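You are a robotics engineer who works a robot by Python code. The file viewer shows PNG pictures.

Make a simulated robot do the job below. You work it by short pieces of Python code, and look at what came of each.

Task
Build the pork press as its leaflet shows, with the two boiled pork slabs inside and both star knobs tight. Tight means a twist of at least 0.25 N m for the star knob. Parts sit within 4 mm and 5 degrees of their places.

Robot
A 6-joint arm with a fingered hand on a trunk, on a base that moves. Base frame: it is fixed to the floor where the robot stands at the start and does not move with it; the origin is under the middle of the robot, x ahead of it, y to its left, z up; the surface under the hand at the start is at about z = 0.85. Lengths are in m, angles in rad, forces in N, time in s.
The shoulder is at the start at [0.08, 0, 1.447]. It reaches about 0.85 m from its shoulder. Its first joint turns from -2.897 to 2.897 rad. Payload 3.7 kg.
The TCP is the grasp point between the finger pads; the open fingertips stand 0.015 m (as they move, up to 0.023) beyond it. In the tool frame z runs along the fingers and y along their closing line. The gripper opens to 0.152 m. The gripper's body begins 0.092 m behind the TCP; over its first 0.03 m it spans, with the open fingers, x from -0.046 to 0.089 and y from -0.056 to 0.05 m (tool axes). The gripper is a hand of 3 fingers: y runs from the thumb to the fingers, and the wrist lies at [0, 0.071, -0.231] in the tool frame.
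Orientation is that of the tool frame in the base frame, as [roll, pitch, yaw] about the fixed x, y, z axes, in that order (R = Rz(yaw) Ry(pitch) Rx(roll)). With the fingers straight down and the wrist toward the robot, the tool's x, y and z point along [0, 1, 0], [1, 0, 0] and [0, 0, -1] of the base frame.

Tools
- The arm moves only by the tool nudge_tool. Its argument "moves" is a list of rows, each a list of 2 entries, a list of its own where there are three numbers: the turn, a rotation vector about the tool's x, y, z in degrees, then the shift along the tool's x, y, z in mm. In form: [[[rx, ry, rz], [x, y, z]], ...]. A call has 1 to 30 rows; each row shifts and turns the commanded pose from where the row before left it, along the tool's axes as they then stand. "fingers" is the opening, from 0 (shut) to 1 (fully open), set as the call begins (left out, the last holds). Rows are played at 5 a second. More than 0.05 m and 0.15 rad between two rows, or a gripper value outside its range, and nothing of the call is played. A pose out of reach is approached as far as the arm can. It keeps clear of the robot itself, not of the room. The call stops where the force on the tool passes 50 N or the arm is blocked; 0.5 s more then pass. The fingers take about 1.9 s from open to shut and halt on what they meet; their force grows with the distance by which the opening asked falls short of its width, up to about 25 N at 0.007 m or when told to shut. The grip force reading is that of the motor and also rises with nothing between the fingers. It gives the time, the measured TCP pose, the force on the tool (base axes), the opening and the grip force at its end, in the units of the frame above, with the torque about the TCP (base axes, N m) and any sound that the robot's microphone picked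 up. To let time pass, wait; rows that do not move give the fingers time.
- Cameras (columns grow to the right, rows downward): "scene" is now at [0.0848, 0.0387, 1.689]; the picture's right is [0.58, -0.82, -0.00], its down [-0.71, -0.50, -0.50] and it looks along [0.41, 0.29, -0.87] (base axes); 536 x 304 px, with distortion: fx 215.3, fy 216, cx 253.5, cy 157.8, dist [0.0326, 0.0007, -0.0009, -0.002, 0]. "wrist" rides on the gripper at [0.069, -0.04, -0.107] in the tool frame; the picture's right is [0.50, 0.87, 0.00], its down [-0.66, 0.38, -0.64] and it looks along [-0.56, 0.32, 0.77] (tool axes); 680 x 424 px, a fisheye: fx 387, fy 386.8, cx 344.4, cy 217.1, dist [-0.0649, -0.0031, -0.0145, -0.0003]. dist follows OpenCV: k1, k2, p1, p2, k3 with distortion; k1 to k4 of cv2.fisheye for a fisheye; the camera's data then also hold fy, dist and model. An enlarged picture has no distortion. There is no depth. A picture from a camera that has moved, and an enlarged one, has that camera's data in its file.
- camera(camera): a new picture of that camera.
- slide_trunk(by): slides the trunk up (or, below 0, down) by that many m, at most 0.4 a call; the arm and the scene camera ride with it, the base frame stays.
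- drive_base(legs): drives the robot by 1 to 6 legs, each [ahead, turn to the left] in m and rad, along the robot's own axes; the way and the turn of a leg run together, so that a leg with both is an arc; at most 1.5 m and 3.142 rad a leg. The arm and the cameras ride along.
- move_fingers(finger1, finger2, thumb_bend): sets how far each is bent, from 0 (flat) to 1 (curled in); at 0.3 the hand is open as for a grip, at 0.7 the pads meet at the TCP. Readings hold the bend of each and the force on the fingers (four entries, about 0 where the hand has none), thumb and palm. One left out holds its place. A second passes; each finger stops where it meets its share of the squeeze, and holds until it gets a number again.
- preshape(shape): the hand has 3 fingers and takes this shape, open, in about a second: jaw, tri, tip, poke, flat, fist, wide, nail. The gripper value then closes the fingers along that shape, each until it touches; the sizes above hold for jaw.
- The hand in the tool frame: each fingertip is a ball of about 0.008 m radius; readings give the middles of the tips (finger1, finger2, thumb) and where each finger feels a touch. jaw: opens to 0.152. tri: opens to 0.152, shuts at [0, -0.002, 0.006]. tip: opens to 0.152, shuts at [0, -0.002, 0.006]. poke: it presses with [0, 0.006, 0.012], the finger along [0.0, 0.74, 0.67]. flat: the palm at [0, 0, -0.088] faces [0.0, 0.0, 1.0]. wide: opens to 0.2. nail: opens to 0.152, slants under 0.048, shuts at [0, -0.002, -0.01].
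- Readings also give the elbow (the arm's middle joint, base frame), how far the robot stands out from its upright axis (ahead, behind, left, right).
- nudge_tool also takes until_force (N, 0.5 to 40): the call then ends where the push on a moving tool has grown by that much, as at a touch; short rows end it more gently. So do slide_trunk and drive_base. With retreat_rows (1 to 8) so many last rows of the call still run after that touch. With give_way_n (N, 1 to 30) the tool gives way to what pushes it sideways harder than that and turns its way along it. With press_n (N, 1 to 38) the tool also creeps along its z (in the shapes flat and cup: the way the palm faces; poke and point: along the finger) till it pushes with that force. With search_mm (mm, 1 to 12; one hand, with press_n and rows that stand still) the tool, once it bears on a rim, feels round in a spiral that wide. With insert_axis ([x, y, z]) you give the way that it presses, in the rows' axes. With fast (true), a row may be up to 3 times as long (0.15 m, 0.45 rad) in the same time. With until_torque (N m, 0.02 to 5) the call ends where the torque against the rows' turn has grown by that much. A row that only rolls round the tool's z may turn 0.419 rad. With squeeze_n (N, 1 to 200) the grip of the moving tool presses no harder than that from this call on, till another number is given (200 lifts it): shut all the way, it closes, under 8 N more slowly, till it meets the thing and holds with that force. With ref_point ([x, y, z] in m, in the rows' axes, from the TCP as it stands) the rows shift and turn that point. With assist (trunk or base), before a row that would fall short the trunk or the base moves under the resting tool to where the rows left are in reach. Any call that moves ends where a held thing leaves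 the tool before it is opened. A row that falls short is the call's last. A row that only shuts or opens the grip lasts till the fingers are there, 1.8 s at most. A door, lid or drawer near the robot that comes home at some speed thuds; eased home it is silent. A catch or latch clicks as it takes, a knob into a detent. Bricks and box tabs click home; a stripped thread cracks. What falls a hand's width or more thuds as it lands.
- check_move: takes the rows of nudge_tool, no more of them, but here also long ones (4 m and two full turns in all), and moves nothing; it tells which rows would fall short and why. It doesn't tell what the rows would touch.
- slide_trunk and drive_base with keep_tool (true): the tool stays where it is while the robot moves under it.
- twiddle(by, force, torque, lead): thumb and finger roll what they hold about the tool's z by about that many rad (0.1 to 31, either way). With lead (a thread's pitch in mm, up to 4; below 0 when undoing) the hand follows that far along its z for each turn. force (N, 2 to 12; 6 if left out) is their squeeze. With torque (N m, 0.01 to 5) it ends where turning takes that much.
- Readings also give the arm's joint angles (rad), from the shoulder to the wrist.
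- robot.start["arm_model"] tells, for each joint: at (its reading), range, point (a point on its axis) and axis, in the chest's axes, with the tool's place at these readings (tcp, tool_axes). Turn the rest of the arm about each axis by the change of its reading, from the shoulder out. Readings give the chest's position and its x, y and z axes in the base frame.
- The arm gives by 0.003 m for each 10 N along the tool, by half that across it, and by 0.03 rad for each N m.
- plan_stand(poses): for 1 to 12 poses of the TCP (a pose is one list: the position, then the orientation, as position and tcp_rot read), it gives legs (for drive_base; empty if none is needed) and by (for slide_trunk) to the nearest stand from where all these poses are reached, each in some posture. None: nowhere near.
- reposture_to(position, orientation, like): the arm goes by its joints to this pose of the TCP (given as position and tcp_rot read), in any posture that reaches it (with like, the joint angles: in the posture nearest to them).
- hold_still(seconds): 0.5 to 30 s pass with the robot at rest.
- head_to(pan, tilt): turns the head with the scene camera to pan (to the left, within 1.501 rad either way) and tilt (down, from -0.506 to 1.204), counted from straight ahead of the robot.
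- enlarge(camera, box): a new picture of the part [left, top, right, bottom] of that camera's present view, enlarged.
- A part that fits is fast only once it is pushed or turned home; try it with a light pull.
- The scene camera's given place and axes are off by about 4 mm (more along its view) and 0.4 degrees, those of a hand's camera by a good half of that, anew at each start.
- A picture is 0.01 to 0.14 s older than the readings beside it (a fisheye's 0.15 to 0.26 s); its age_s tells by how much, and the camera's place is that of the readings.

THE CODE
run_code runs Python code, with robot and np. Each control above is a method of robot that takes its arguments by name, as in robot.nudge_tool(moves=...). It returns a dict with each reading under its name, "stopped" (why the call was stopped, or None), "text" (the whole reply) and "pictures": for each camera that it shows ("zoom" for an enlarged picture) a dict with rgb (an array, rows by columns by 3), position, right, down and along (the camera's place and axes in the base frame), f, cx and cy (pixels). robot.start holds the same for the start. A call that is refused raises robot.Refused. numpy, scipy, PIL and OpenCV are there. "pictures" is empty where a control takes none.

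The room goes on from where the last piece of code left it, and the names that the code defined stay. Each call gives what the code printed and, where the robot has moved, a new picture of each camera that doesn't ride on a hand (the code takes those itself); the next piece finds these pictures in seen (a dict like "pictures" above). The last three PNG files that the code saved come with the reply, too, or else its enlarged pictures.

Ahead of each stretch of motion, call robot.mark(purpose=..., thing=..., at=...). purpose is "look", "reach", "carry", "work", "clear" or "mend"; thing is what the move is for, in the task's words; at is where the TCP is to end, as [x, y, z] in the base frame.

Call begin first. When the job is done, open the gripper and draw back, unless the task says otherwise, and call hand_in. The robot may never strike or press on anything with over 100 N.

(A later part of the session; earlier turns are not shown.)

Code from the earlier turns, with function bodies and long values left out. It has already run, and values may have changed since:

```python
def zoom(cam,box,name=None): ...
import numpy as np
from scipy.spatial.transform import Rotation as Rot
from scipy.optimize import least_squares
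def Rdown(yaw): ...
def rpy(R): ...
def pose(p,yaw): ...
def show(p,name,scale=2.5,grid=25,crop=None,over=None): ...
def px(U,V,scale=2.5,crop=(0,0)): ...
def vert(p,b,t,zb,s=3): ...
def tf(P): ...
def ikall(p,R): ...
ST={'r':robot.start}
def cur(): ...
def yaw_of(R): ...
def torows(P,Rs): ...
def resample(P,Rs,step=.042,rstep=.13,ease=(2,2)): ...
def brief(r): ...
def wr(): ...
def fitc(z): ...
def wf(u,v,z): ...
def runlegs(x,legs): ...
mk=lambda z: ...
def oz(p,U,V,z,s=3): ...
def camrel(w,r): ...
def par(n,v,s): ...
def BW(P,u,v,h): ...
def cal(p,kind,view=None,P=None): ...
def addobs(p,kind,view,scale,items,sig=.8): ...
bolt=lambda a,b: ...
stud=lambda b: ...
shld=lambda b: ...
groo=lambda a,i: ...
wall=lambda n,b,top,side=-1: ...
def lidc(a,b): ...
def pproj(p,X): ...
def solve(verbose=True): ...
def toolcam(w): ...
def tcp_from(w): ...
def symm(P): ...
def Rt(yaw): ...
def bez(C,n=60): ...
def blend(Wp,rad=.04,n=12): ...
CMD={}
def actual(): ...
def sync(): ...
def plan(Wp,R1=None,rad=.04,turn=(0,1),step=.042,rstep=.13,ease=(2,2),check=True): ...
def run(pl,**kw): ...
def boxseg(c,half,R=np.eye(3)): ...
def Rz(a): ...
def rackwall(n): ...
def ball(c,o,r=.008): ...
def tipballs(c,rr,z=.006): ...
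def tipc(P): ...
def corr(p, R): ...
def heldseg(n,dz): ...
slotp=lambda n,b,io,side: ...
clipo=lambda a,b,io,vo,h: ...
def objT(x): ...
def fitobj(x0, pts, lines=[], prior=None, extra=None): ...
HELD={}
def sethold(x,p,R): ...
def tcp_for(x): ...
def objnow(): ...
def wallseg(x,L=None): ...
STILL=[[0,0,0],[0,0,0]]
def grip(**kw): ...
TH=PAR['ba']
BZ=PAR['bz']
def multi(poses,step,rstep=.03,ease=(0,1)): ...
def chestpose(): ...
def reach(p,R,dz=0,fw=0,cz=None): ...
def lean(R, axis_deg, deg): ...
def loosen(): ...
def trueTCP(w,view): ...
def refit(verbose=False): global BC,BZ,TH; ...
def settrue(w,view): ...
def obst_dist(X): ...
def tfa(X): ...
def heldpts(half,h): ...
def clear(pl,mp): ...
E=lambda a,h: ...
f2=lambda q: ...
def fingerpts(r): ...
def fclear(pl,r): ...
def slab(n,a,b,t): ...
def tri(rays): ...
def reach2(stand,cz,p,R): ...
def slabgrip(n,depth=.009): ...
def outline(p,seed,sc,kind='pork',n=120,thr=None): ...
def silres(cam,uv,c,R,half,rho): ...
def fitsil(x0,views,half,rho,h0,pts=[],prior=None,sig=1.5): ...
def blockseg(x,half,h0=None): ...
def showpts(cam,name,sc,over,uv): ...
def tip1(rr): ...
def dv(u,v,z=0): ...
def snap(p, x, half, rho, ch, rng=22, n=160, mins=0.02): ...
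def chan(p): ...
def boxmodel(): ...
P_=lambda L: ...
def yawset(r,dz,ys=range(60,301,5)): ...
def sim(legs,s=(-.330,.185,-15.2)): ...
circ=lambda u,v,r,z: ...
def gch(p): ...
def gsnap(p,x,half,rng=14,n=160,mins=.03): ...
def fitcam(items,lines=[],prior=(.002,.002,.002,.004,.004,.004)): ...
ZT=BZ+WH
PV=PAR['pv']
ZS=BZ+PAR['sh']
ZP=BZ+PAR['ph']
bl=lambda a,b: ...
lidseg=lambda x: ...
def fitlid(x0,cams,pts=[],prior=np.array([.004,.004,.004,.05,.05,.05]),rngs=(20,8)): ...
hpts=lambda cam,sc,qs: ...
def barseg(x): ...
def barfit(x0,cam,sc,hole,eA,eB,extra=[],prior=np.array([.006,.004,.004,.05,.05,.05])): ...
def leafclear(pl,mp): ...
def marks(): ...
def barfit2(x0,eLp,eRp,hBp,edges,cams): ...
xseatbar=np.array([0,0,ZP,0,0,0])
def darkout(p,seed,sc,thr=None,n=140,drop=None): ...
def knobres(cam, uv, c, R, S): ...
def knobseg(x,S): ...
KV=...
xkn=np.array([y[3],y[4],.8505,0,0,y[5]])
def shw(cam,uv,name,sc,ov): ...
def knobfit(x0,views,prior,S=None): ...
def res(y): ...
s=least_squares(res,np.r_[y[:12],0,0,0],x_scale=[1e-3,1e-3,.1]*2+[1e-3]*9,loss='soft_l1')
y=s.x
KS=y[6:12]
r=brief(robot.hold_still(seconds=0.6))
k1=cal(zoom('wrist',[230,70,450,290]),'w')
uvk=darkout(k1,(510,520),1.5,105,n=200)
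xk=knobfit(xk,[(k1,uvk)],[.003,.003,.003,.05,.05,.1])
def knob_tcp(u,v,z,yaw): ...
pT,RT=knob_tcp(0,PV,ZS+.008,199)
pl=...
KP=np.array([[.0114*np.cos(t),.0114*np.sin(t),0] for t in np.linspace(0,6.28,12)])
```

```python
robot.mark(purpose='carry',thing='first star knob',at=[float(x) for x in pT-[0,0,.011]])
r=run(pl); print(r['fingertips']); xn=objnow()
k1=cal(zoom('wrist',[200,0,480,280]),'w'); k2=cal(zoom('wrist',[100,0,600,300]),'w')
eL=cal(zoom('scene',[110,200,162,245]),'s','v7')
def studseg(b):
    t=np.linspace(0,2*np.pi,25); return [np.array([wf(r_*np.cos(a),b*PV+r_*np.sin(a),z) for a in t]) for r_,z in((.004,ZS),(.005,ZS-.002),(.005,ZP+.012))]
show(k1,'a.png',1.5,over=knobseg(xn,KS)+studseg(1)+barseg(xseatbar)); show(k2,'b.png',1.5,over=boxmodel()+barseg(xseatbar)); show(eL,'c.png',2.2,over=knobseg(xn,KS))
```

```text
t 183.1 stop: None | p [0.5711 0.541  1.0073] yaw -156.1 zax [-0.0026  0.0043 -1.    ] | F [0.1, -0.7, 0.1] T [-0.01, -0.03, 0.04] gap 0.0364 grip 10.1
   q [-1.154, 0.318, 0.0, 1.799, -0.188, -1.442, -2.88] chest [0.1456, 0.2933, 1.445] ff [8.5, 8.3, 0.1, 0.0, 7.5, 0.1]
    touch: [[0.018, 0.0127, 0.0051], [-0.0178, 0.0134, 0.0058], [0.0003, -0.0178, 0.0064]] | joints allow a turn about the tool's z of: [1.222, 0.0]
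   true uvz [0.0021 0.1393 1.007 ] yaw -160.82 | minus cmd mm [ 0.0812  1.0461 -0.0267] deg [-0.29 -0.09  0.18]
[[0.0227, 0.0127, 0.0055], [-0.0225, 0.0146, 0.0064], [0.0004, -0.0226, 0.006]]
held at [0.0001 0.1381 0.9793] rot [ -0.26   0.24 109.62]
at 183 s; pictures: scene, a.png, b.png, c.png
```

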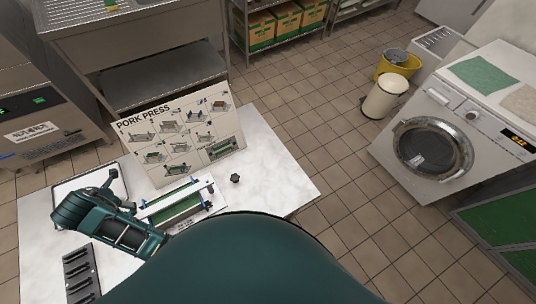

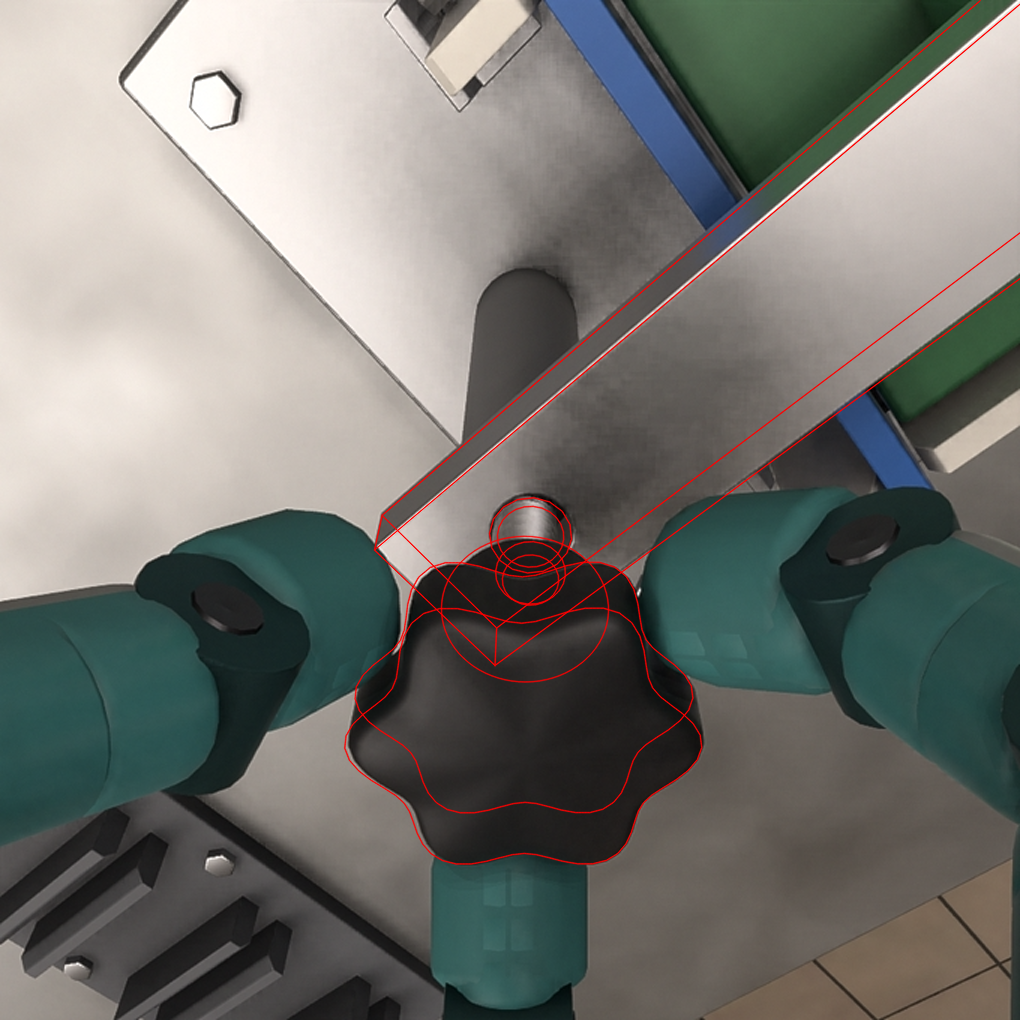

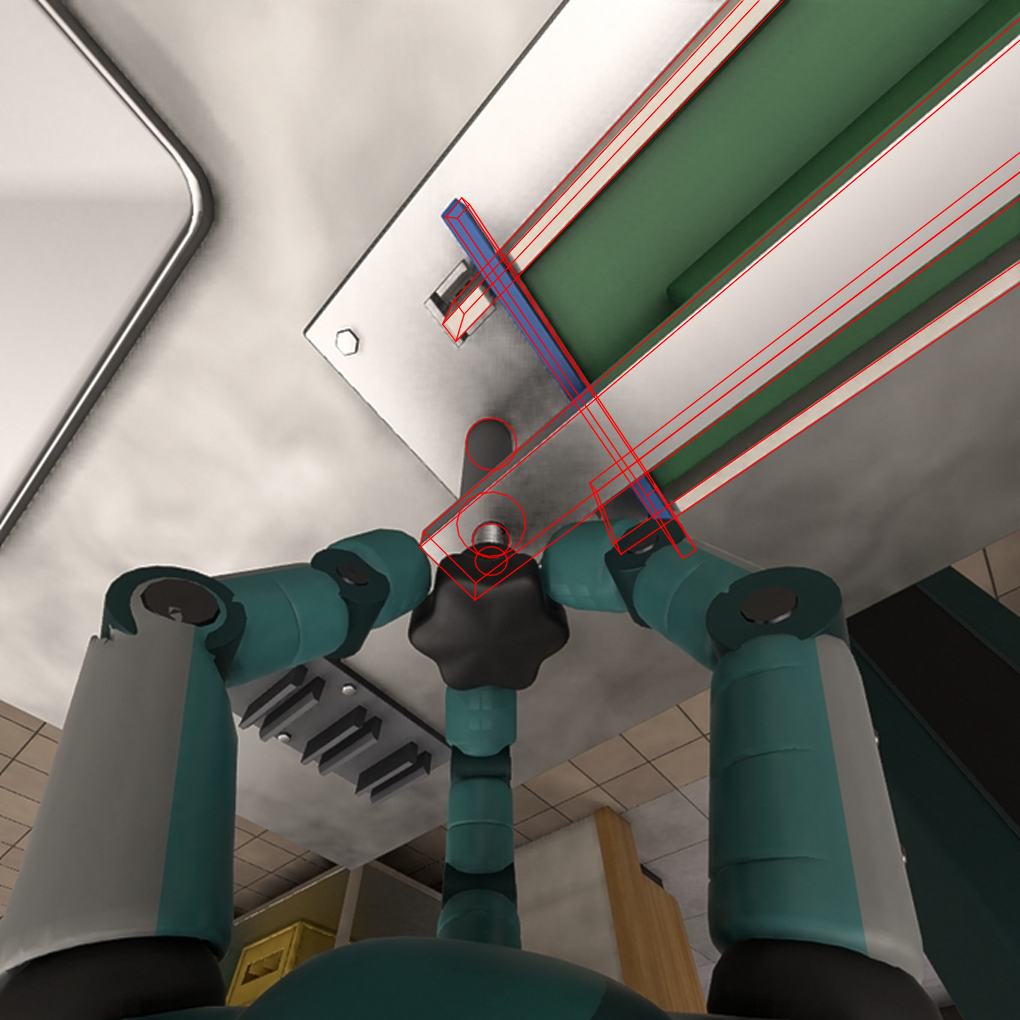

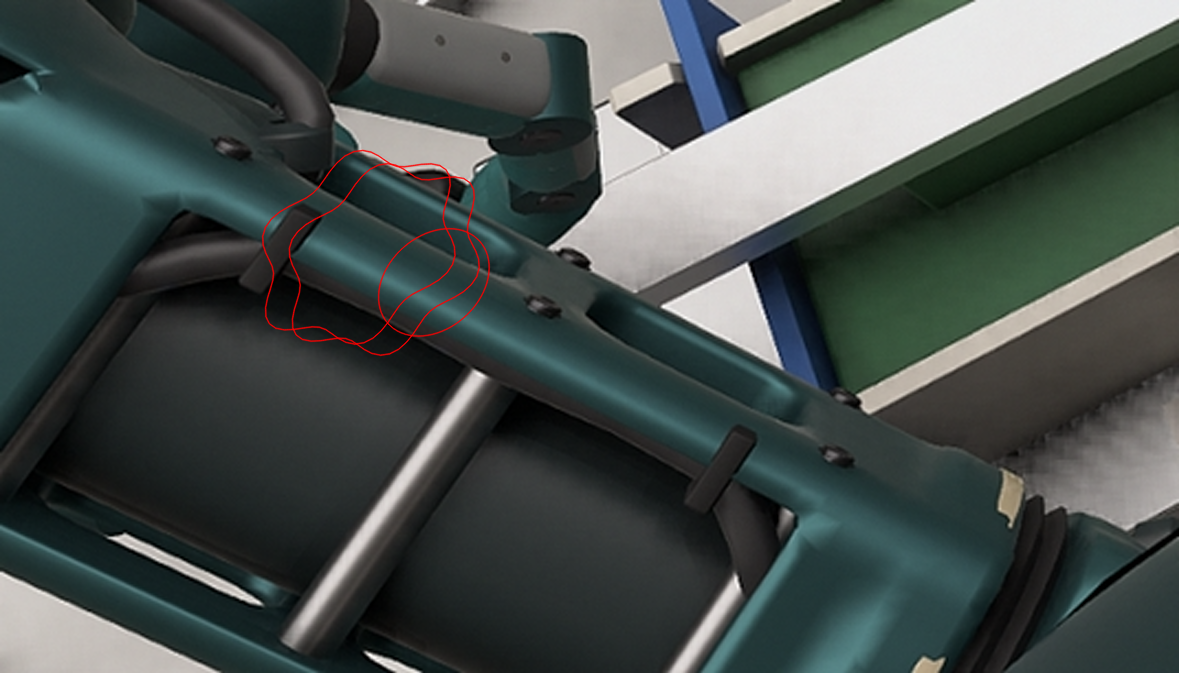

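```python
it1=[(bl(1,1),(214,100)),((.0522,.1117,ZT),(425,63)),((.0468,.1117,ZT),(452,95))]
it2=[(bl(1,1),(346,342)),((.0697,.0934,ZT),(442,214))]
ln=[(k1,1.5,((-.07,.0937,ZT),(.07,.0937,ZT)),[(548,0),(706,232),(838,410),(886,484)],1.),(k1,1.5,((0,PV,BZ),(0,PV,ZS)),[(529,520)],1.),(k2,1.5,((-.0518,-.09,ZT),(-.0518,.09,ZT)),[(1019,283),(680,514)],1.),(k2,1.5,((.0465,-.09,ZT),(.0465,.09,ZT)),[(780,0),(520,276)],1.)]
mvc,mvp=fitcam([(k1,1.5,it1,1.5),(k2,1.5,it2,1.)],ln)
rd=(ST['p'].copy(),ST['R'].copy()); ST['p'],ST['R']=mvp(*rd); print('true-read',(tf(ST['p'])-tf(rd[0]))*1000)
xn=objnow()
k3=cal(zoom('wrist',[260,110,420,270]),'w')
show(mvc(k3),'a.png',1.5,over=knobseg(xn,KS)+studseg(1))
```

```text
rms 1.05 rot [0.02 0.39 0.01] [ 0.4  1.4 -1.1 -1.  -1.3 -0.1  0.7  1.1  2.1  1.2 -0.9 -2.4  1.4 -0.2 -0.6  0.3 -0.2  0.2 -1.3  0.5 -0.2 -0.8  0.1  1.7  0. ]
true-read [ 0.186  -0.3058 -1.0972]
held at [0.0001 0.1378 0.9782] rot [  0.15   0.45 109.63]
at 183 s; pictures: a.png
```

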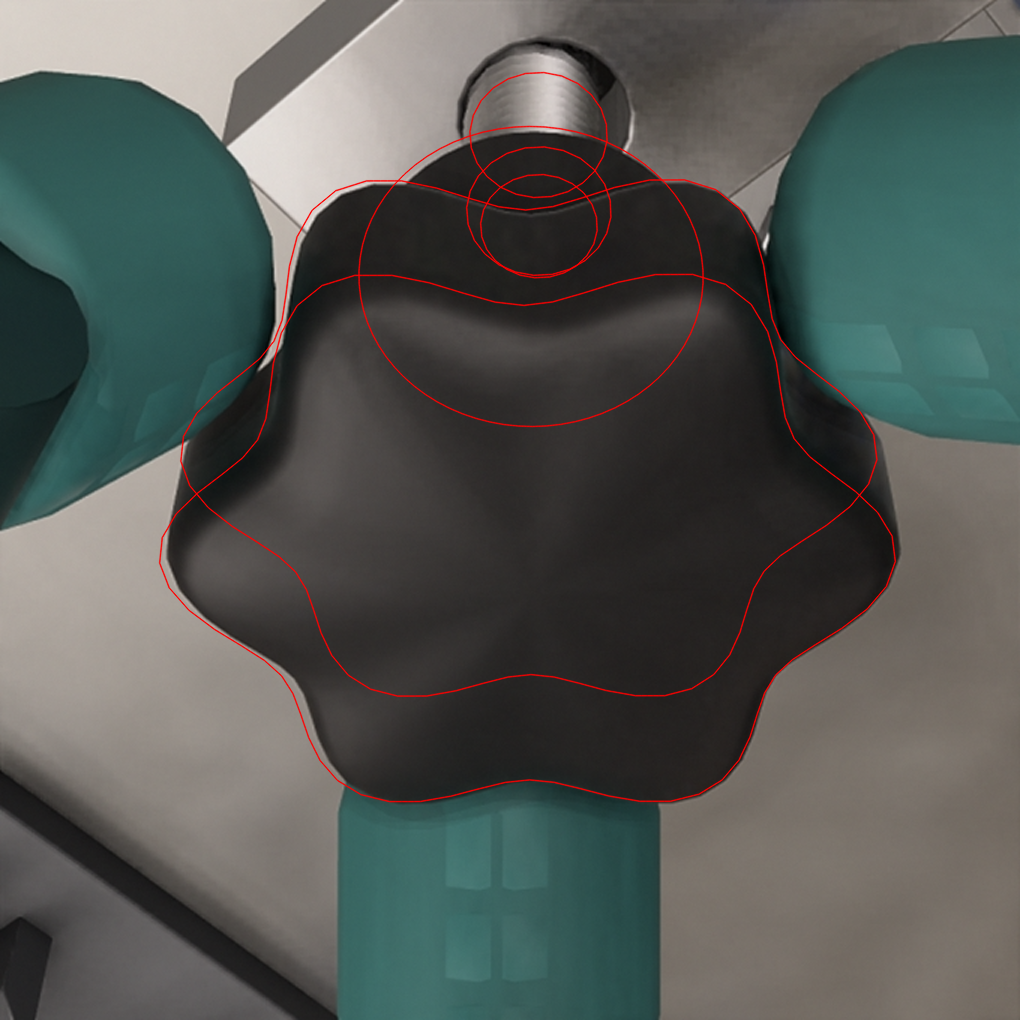

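```python
pa=CMD['p']+dv(0,-.0002,-.004); pb=pa+[0,0,-.012]
P=np.array([CMD['p'],CMD['p']*.5+pa*.5,pa]+[pa+(pb-pa)*k/10 for k in range(1,11)]); Rs=[CMD['R']]*len(P); pl=dict(rows=torows(P,Rs),P=P,Rs=Rs)
r=run(pl,until_force=4); print(r['fingertips']); xn=objnow(); print('below stud top mm',(ZS-xn[2])*1000)
k1=cal(zoom('wrist',[200,0,480,280]),'w'); k3=cal(zoom('wrist',[260,110,420,270]),'w')
show(k1,'a.png',1.5,over=studseg(1)+barseg(xseatbar)); show(k3,'b.png',1.5,over=knobseg(xn,KS))
```

```text
t 186.0 stop: None | p [0.5701 0.5398 0.9931] yaw -156.1 zax [-0.0018  0.008  -1.    ] | F [-0.3, 0.8, 2.1] T [-0.01, 0.03, 0.02] gap 0.0357 grip 10.4
   q [-1.148, 0.3, 0.0, 1.766, -0.188, -1.391, -2.873] chest [0.1454, 0.2931, 1.445] ff [9.2, 8.7, 0.0, 0.1, 7.7, 0.0]
    touch: [[0.0178, 0.013, 0.0061], [-0.0181, 0.0124, 0.006], [0.0003, -0.0175, 0.0064]] | joints allow a turn about the tool's z of: [1.396, 0.0]
   true uvz [0.0041 0.1373 0.9925] yaw -160.89 | minus cmd mm [ 2.0604 -0.7904  1.4759] deg [-0.15 -0.19  0.11]
[[0.0227, 0.0127, 0.0055], [-0.0225, 0.0146, 0.0064], [0.0004, -0.0226, 0.006]]
held at [0.0021 0.1362 0.9648] rot [ -0.28   0.04 109.55]
below stud top mm 6.526867303223272
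at 186 s; pictures: scene, a.png, b.png
```

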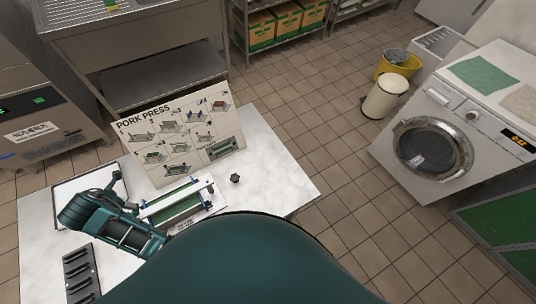

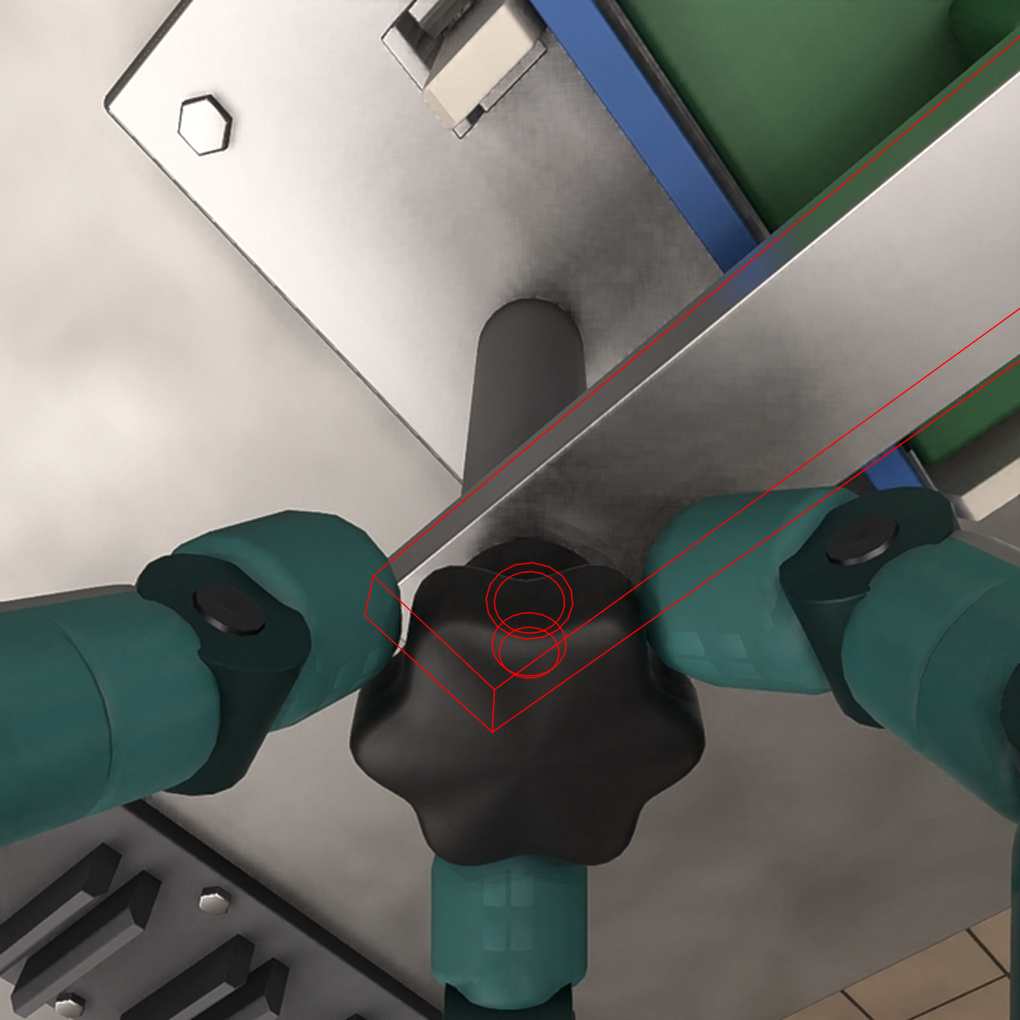

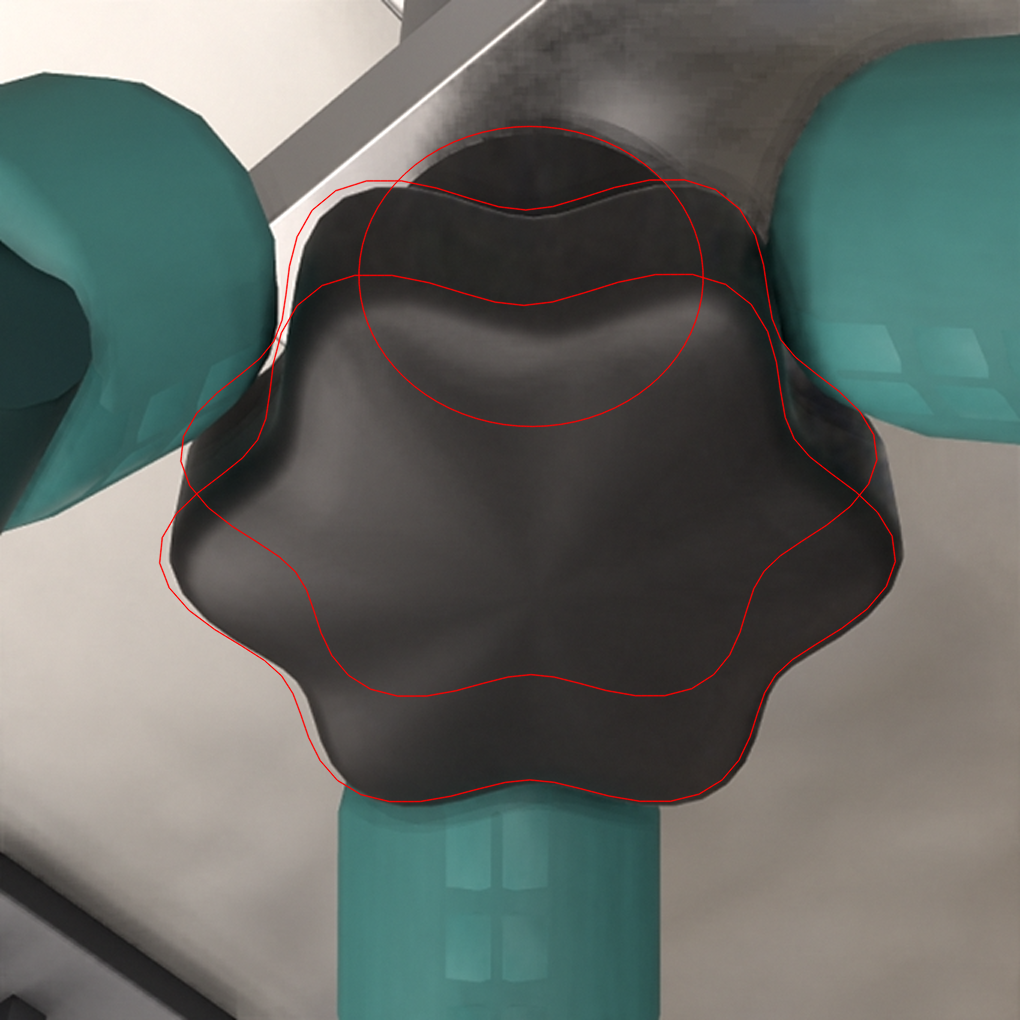

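```python
rows=[[[0,0,a],[0,0,0]] for a in(5,9,11,11,11,11,9,5)]
print(robot.check_move(moves=rows)['text'].split('\n')[0])
robot.mark(purpose='work',thing='first star knob',at=[float(x) for x in wf(0,PV,.987)])
r=brief(robot.nudge_tool(moves=[STILL]+rows,press_n=4,until_torque=0.2,ref_point=[0.0009,0.0024,0.0277])); print(r['fingertips'])
sync(); ST['p'],ST['R'],ST['w']=actual(); xn=objnow()
k1=cal(zoom('wrist',[200,0,480,280]),'w'); k2=cal(zoom('wrist',[100,0,600,300]),'w')
show(k1,'a.png',1.5,over=knobseg(xn,KS)); show(k2,'b.png',1.5,over=boxmodel())
```

```text
every row is in reach
t 188.3 stop: None | p [0.5699 0.5369 0.9934] yaw 131.7 zax [-0.0018  0.0005 -1.    ] | F [-1.9, -0.8, 3.2] T [0.0, -0.03, 0.04] gap 0.0361 grip 9.7
   q [-1.257, 0.496, 0.0, 1.443, -0.745, -1.913, -1.744] chest [0.143, 0.2936, 1.4444] ff [10.4, 8.4, 0.1, 0.0, 6.9, 0.1]
    touch: [[0.0186, 0.0125, 0.0059], [-0.0174, 0.0135, 0.0062], [-0.0006, -0.0168, 0.0048]] | joints allow a turn about the tool's z of: [0.175, -1.222]
[[0.0227, 0.0127, 0.0055], [-0.0235, 0.0129, 0.0061], [-0.0003, -0.0235, 0.0057]]
held at [-0.      0.1362  0.9649] rot [-0.09  0.56 37.21]
at 188 s; pictures: scene, a.png, b.png
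```

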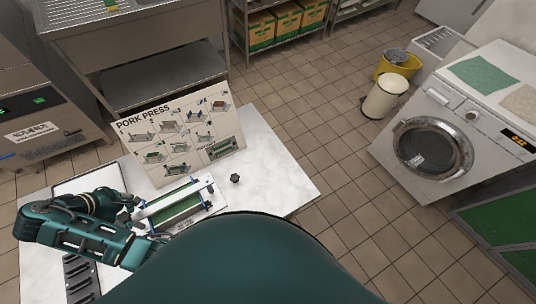

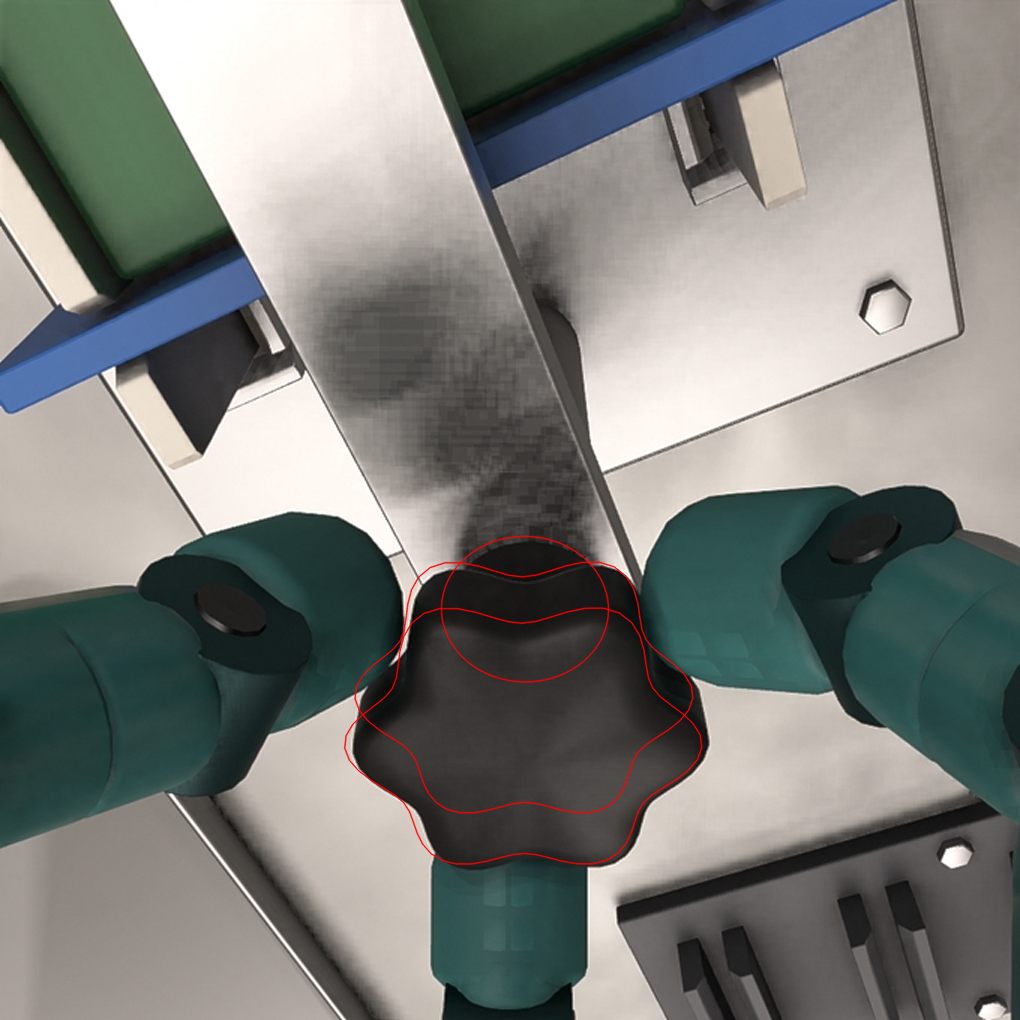

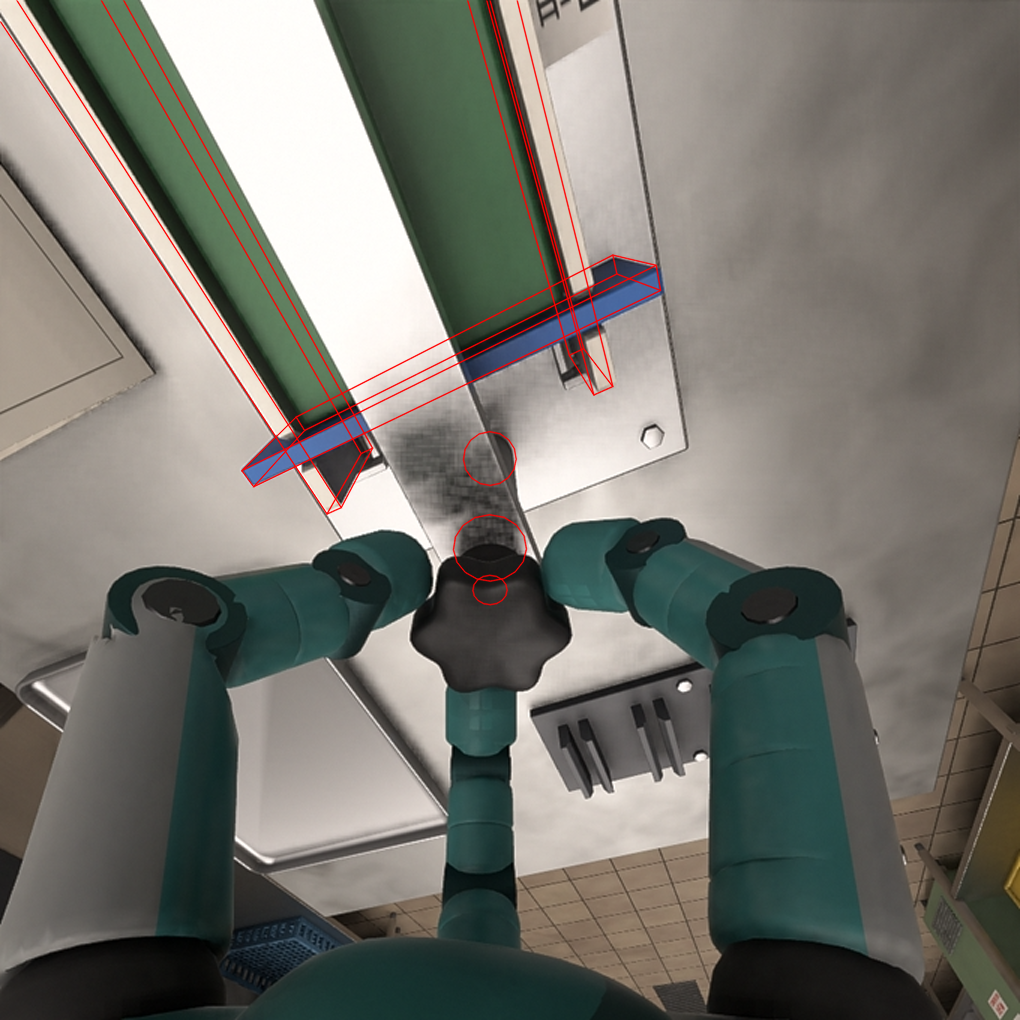

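```python
rows=[STILL,[[0,0,-6],[0.3,2.6,-1.5]],[[0,0,-15],[0,0,-1.5]],[[0,0,-18],[0,0,0]],[[0,0,-18],[0,0,0]],[[0,0,-11],[0,0,0]],[[0,0,-3],[0,0,0]]]
r=brief(robot.nudge_tool(moves=rows,fingers=0.35)); print(r['fingertips'])
sync(); ST['p'],ST['R'],ST['w']=actual(); print(tf(ST['p']),yaw_of(ST['R'])-np.degrees(TH))
k1=cal(zoom('wrist',[200,0,480,280]),'w'); k3=cal(zoom('wrist',[260,110,420,270]),'w')
xs_=np.array([0,PV,.9645,0,0,np.radians(37.2)])
show(k1,'a.png',1.5,over=knobseg(xs_,KS)+barseg(xseatbar))
```

```text
t 190.9 stop: None | p [0.5683 0.5395 0.9929] yaw -156.8 zax [-0.0029  0.0053 -1.    ] | F [-0.3, 0.0, -1.3] T [0.02, 0.0, 0.0] gap 0.0548 grip 0.1
   q [-1.154, 0.297, 0.0, 1.777, -0.199, -1.403, -2.861] chest [0.1454, 0.293, 1.4444] ff [0.1, 0.0, 0.0, 0.0, 0.0, 0.0]
    joints allow a turn about the tool's z of: [1.396, 0.0]
[[0.0302, 0.0174, 0.0061], [-0.0299, 0.0184, 0.0058], [-0.0003, -0.0338, 0.0056]]
[0.0007 0.1378 0.9939] -161.64379784082794
at 191 s; pictures: scene, a.png
```

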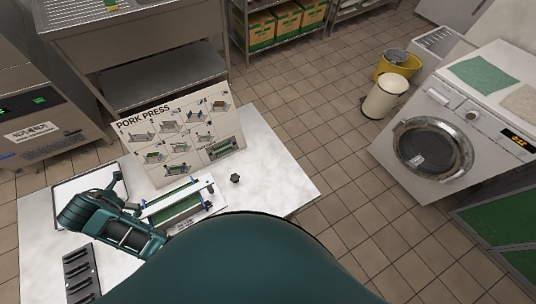

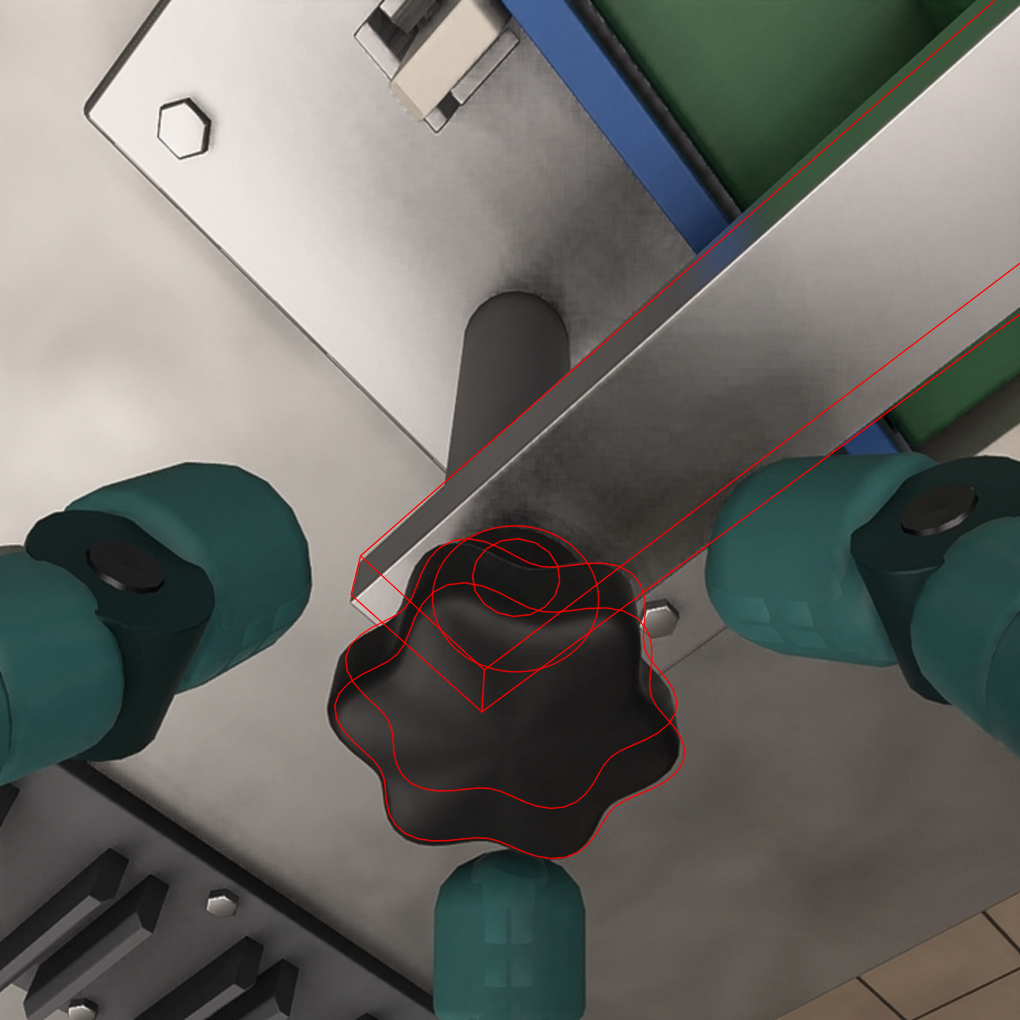

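```python
r=brief(robot.twiddle(by=12.6,force=7,torque=0.2,lead=1.5)); print(r['fingertips'])
print({k:v for k,v in r.items() if k not in('pictures','text')}.keys())
sync(); ST['p'],ST['R'],ST['w']=actual(); print(tf(ST['p']),yaw_of(ST['R'])-np.degrees(TH))
k1=cal(zoom('wrist',[200,0,480,280]),'w'); k3=cal(zoom('wrist',[260,110,420,270]),'w')
show(k1,'a.png',1.5,over=knobseg(xs_-[0,0,.003,0,0,0],KS)+barseg(xseatbar))
```

```text
t 268.2 stop: None | p [0.5665 0.5391 0.9914] yaw 142.7 zax [ 0.0124  0.0119 -0.9999] | F [-0.8, -0.9, -0.5] T [0.01, -0.01, -0.01] gap 0.0496 grip 0.1
   q [-1.267, 0.44, 0.0, 1.534, -0.721, -1.808, -1.888] chest [0.1454, 0.2929, 1.4444] ff [0.0, 0.0, 0.0, 0.0, 0.0, 0.0]
    mean force: [-0.15, 0.18, 0.29] | fingers rolled: 3.683 | strokes: 9
[[0.0281, 0.016, 0.006], [-0.0286, 0.0152, 0.0057], [-0.0004, -0.0329, 0.0071]]
dict_keys(['stopped', 'clock', 'position', 'tcp_rot', 'ft_force', 'mean force', 'ft_torque', 'finger_gap', 'grasp_force', 'shape', 'bend', 'finger forces', 'fingertips', 'joint angles', 'elbow', 'trunk travel left (down, up)', 'robot x, y, heading', 'stands out', 'chest position', 'chest axes', 'head pan, tilt', 'fingers rolled', 'strokes'])
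[0.0008 0.1376 0.9902] 137.908006777599
at 268 s; pictures: scene, a.png
```

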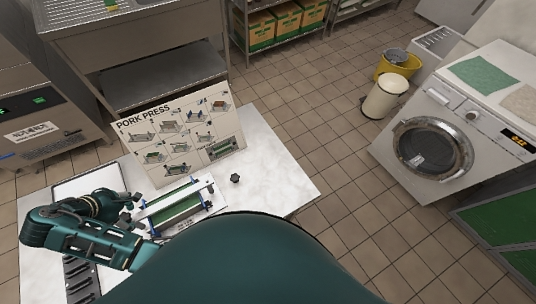

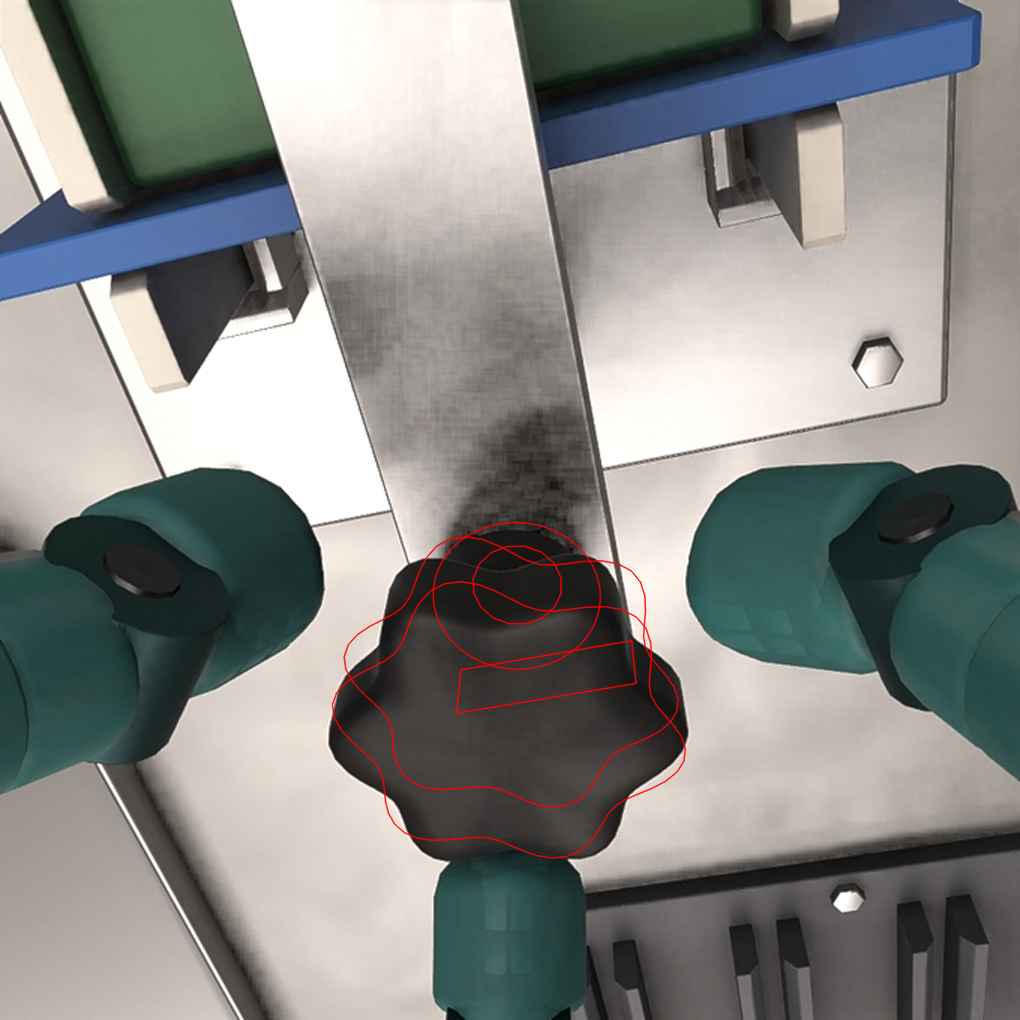

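```python
print(ST['r']['text'][-600:])
it1=[(bl(-1,1),(877,366)),((.0522,.1117,ZT),(153,392)),((.0468,.1117,ZT),(188,386)),((-.0461,.1117,ZT),(807,248)),((-.0515,.1117,ZT),(844,241)),((-.0697,.0934,ZT),(977,68)),((-.0697,.088,ZT),(978,14))]
ln=[(k1,1.5,((-.07,.0937,ZT),(.07,.0937,ZT)),[(0,299),(300,229),(550,169)],1.)]
mvc,mvp=fitcam([(k1,1.5,it1,1.5)],ln)
pt,Rtr=mvp(ST['p'],ST['R']); print('true',tf(pt),'true-read',(tf(pt)-tf(ST['p']))*1000)
show(k3,'b.png',1.5)
uvk=darkout(k3,(510,520),1.5,75,n=200); shw(k3,uvk,'a.png',1.5,[])
```

```text
0.1
shape: tip
bend: [0.57, 0.57, 0.57]
finger forces: [0.0, 0.0, 0.0, 0.0, 0.0, 0.0]
fingertips: [[0.0281, 0.016, 0.006], [-0.0286, 0.0152, 0.0057], [-0.0004, -0.0329, 0.0071]]
joint angles: [-1.267, 0.44, 0.0, 1.534, -0.721, -1.808, -1.888]
elbow: [0.3367, 0.3906, 1.1491]
trunk travel left (down, up): [-0.805, 0.035]
robot x, y, heading: [0.1437, 0.2949, -0.434]
stands out: [0.355, 0.268, 0.472, 0.304]
chest position: [0.1454, 0.2929, 1.4444]
chest axes: [[0.9075, -0.4201, 0.0], [0.4201, 0.9075, -0.0001], [0.0001, 0.0001, 1.0]]
head pan, tilt: [0.002, 1.051]
fingers rolled: 3.683
strokes: 9
rms 1.23 rot [-0.06  0.2  -0.  ] [ 0.8 -0.4  1.4  1.   0.4  0.5 -2.8  2.5 -2.   1.9  0.6 -1.9  1.   0.  -0.7 -1.1 -0.7  0.3 -0.3  0.5 -0.2  0.9 -0. ]
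true [0.001  0.1369 0.9911] true-read [ 0.1706 -0.6826  0.9256]
at 268 s; pictures: b.png, a.png
```

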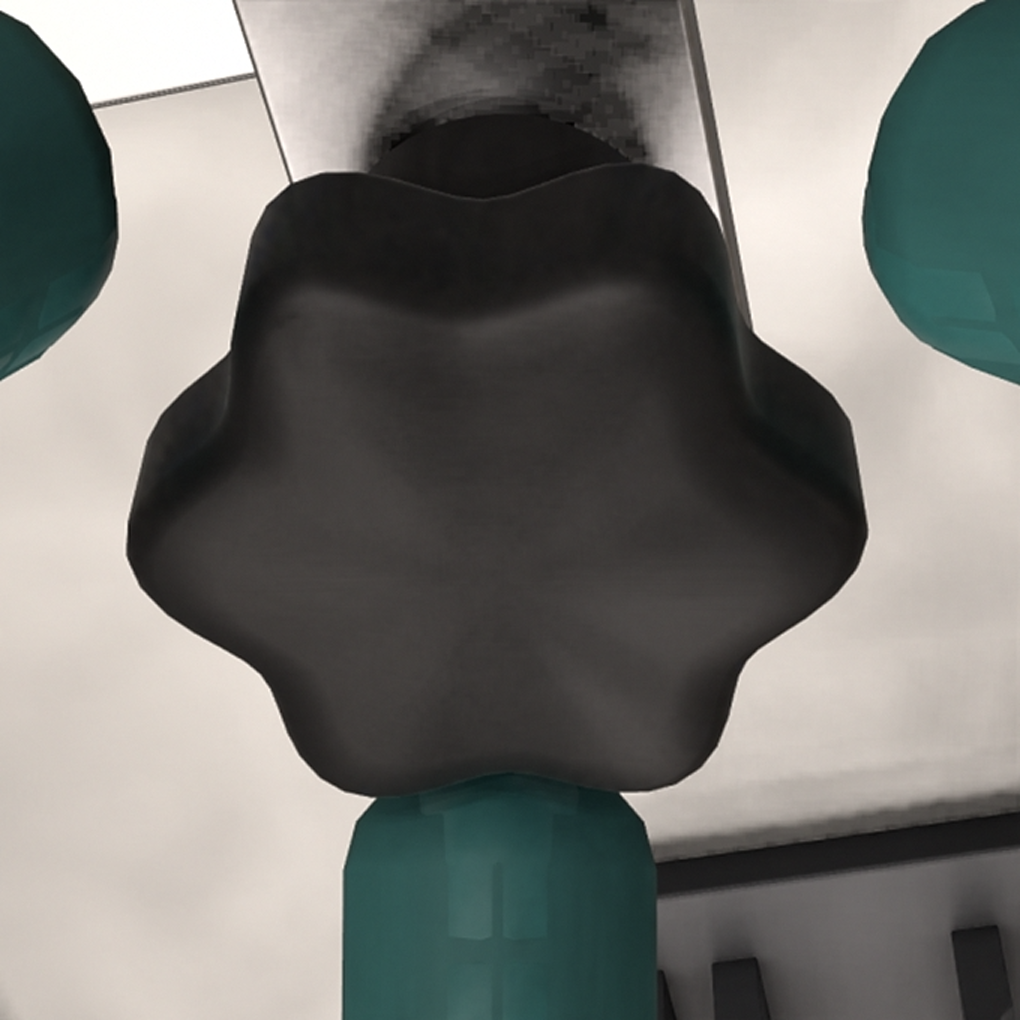

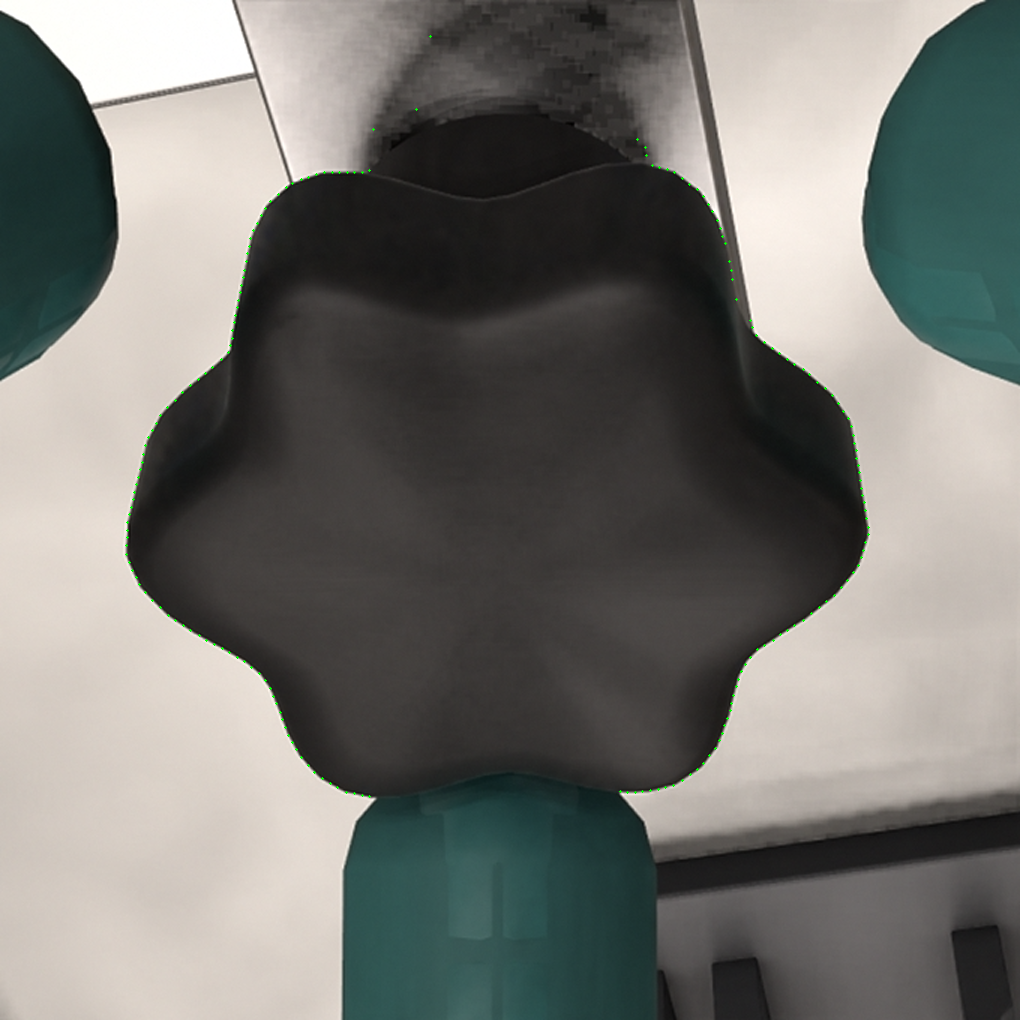

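```python
uvk2=np.vstack([uvk[uvk[:,1]>112],[px(500,113,1.5),px(430,128,1.5),px(600,138,1.5)]])
xk=knobfit([0,PV,.963,0,0,np.radians(48)],[(mvc(k3),uvk2)],[.003,.003,.003,.05,.05,.3])
print('gap to bar mm',(xk[2]-ZP-.012)*1000,'TCP above bottom',pt[2]-xk[2])
c,R=objT(xk); print('in tool',Rtr.T@(c+R@[0,0,.025]-pt))
```

```text
pos [0.0005 0.1365 0.9643] +- [0.0001 0.0001 0.0001] rot deg [-0.02  0.26 50.33] +- [0.13 0.15 0.08] rest [] rms 0.49 max 1.6
gap to bar mm 6.093214002260716 TCP above bottom 0.026795887263710072
in tool [0.0005 0.0001 0.0018]
at 268 s; pictures: none, as the robot has not moved
```

```python
def spread(tot,w): 
    w=np.array(w,float); return (w/w.sum()*tot).tolist()
def kview():
    ST['p'],ST['R'],ST['w']=actual(); k3=cal(zoom('wrist',[260,110,420,270]),'w'); return k3
def krel(k3,x0):
    uv=darkout(k3,(510,520),1.5,75,n=200); uv=uv[uv[:,1]>135]
    best=None
    for a in(0,.35,.7):
        def rs(x):
            c,R=objT(np.r_[x[:3],0,0,x[3]]); return knobres(k3,uv,c,R,KS)
        s=least_squares(rs,np.r_[x0[:3],a],x_scale=[1e-3]*3+[.1],loss='soft_l1',max_nfev=30)
        if best is None or s.cost<best.cost: best=s
    x=best.x; c=wf(*x[:3]); t=ST['R'].T@(c+[0,0,.025]-ST['p'])
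    print('knob',x[:3],'lobe %.1f'%(np.degrees(x[3])%60),'| head centre in tool mm',(t*1000).round(1),'rms %.2f'%np.sqrt((best.fun**2).mean()))
    return x,t
back=198.5-137.9
rows=[[[0,0,-a],[0,0,-d]] for a,d in zip(spread(back,[1,2,2,1.2,.4]),spread(2.5,[1,1,1,0,0]))]
r=brief(robot.nudge_tool(moves=rows,fingers=0.33))
k3=kview(); x,t=krel(k3,xk); print(tf(ST['p']),yaw_of(ST['R'])-np.degrees(TH))
r=brief(robot.nudge_tool(moves=[STILL]*5,fingers=0.0,squeeze_n=10)); print(r['fingertips'])
k3=kview(); x,t=krel(k3,xk); show(k3,'a.png',1.2)
```

```text
t 269.8 stop: None | p [0.5681 0.5396 0.9941] yaw -156.4 zax [ 0.0114  0.0104 -0.9999] | F [-1.5, 0.0, 0.6] T [0.0, 0.0, -0.01] gap 0.0496 grip 0.1
   q [-1.154, 0.284, 0.0, 1.792, -0.199, -1.389, -2.866] chest [0.1453, 0.2928, 1.4444] ff [0.0, 0.0, 0.0, 0.0, 0.0, 0.0]
    joints allow a turn about the tool's z of: [1.396, 0.0]
knob [0.0005 0.1357 0.9639] lobe 50.5 | head centre in tool mm [0.  0.5 5.2] rms 1.07
[0.0009 0.1359 0.9941] -161.14697343063688
t 271.7 stop: None | p [0.5679 0.5396 0.9938] yaw -156.6 zax [ 0.0105  0.01   -0.9999] | F [0.2, -1.1, 0.6] T [0.01, -0.01, -0.02] gap 0.0366 grip 8.7
   q [-1.154, 0.284, 0.0, 1.791, -0.201, -1.391, -2.862] chest [0.1454, 0.2928, 1.4444] ff [6.6, 7.7, 0.0, 0.0, 7.0, 0.1]
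    mean force: [-0.24, -0.15, -0.1] | touch: [[0.0169, 0.0091, 0.0059], [-0.018, 0.0106, 0.0049], [-0.0006, -0.0216, 0.0057]] | joints allow a turn about the tool's z of: [1.396, 0.0]
[[0.0222, 0.0137, 0.0056], [-0.0237, 0.0124, 0.0061], [-0.0008, -0.0258, 0.0056]]
knob [0.0003 0.1373 0.9645] lobe 50.2 | head centre in tool mm [-0.2 -0.4  4.7] rms 0.46
at 272 s; pictures: scene, a.png
```

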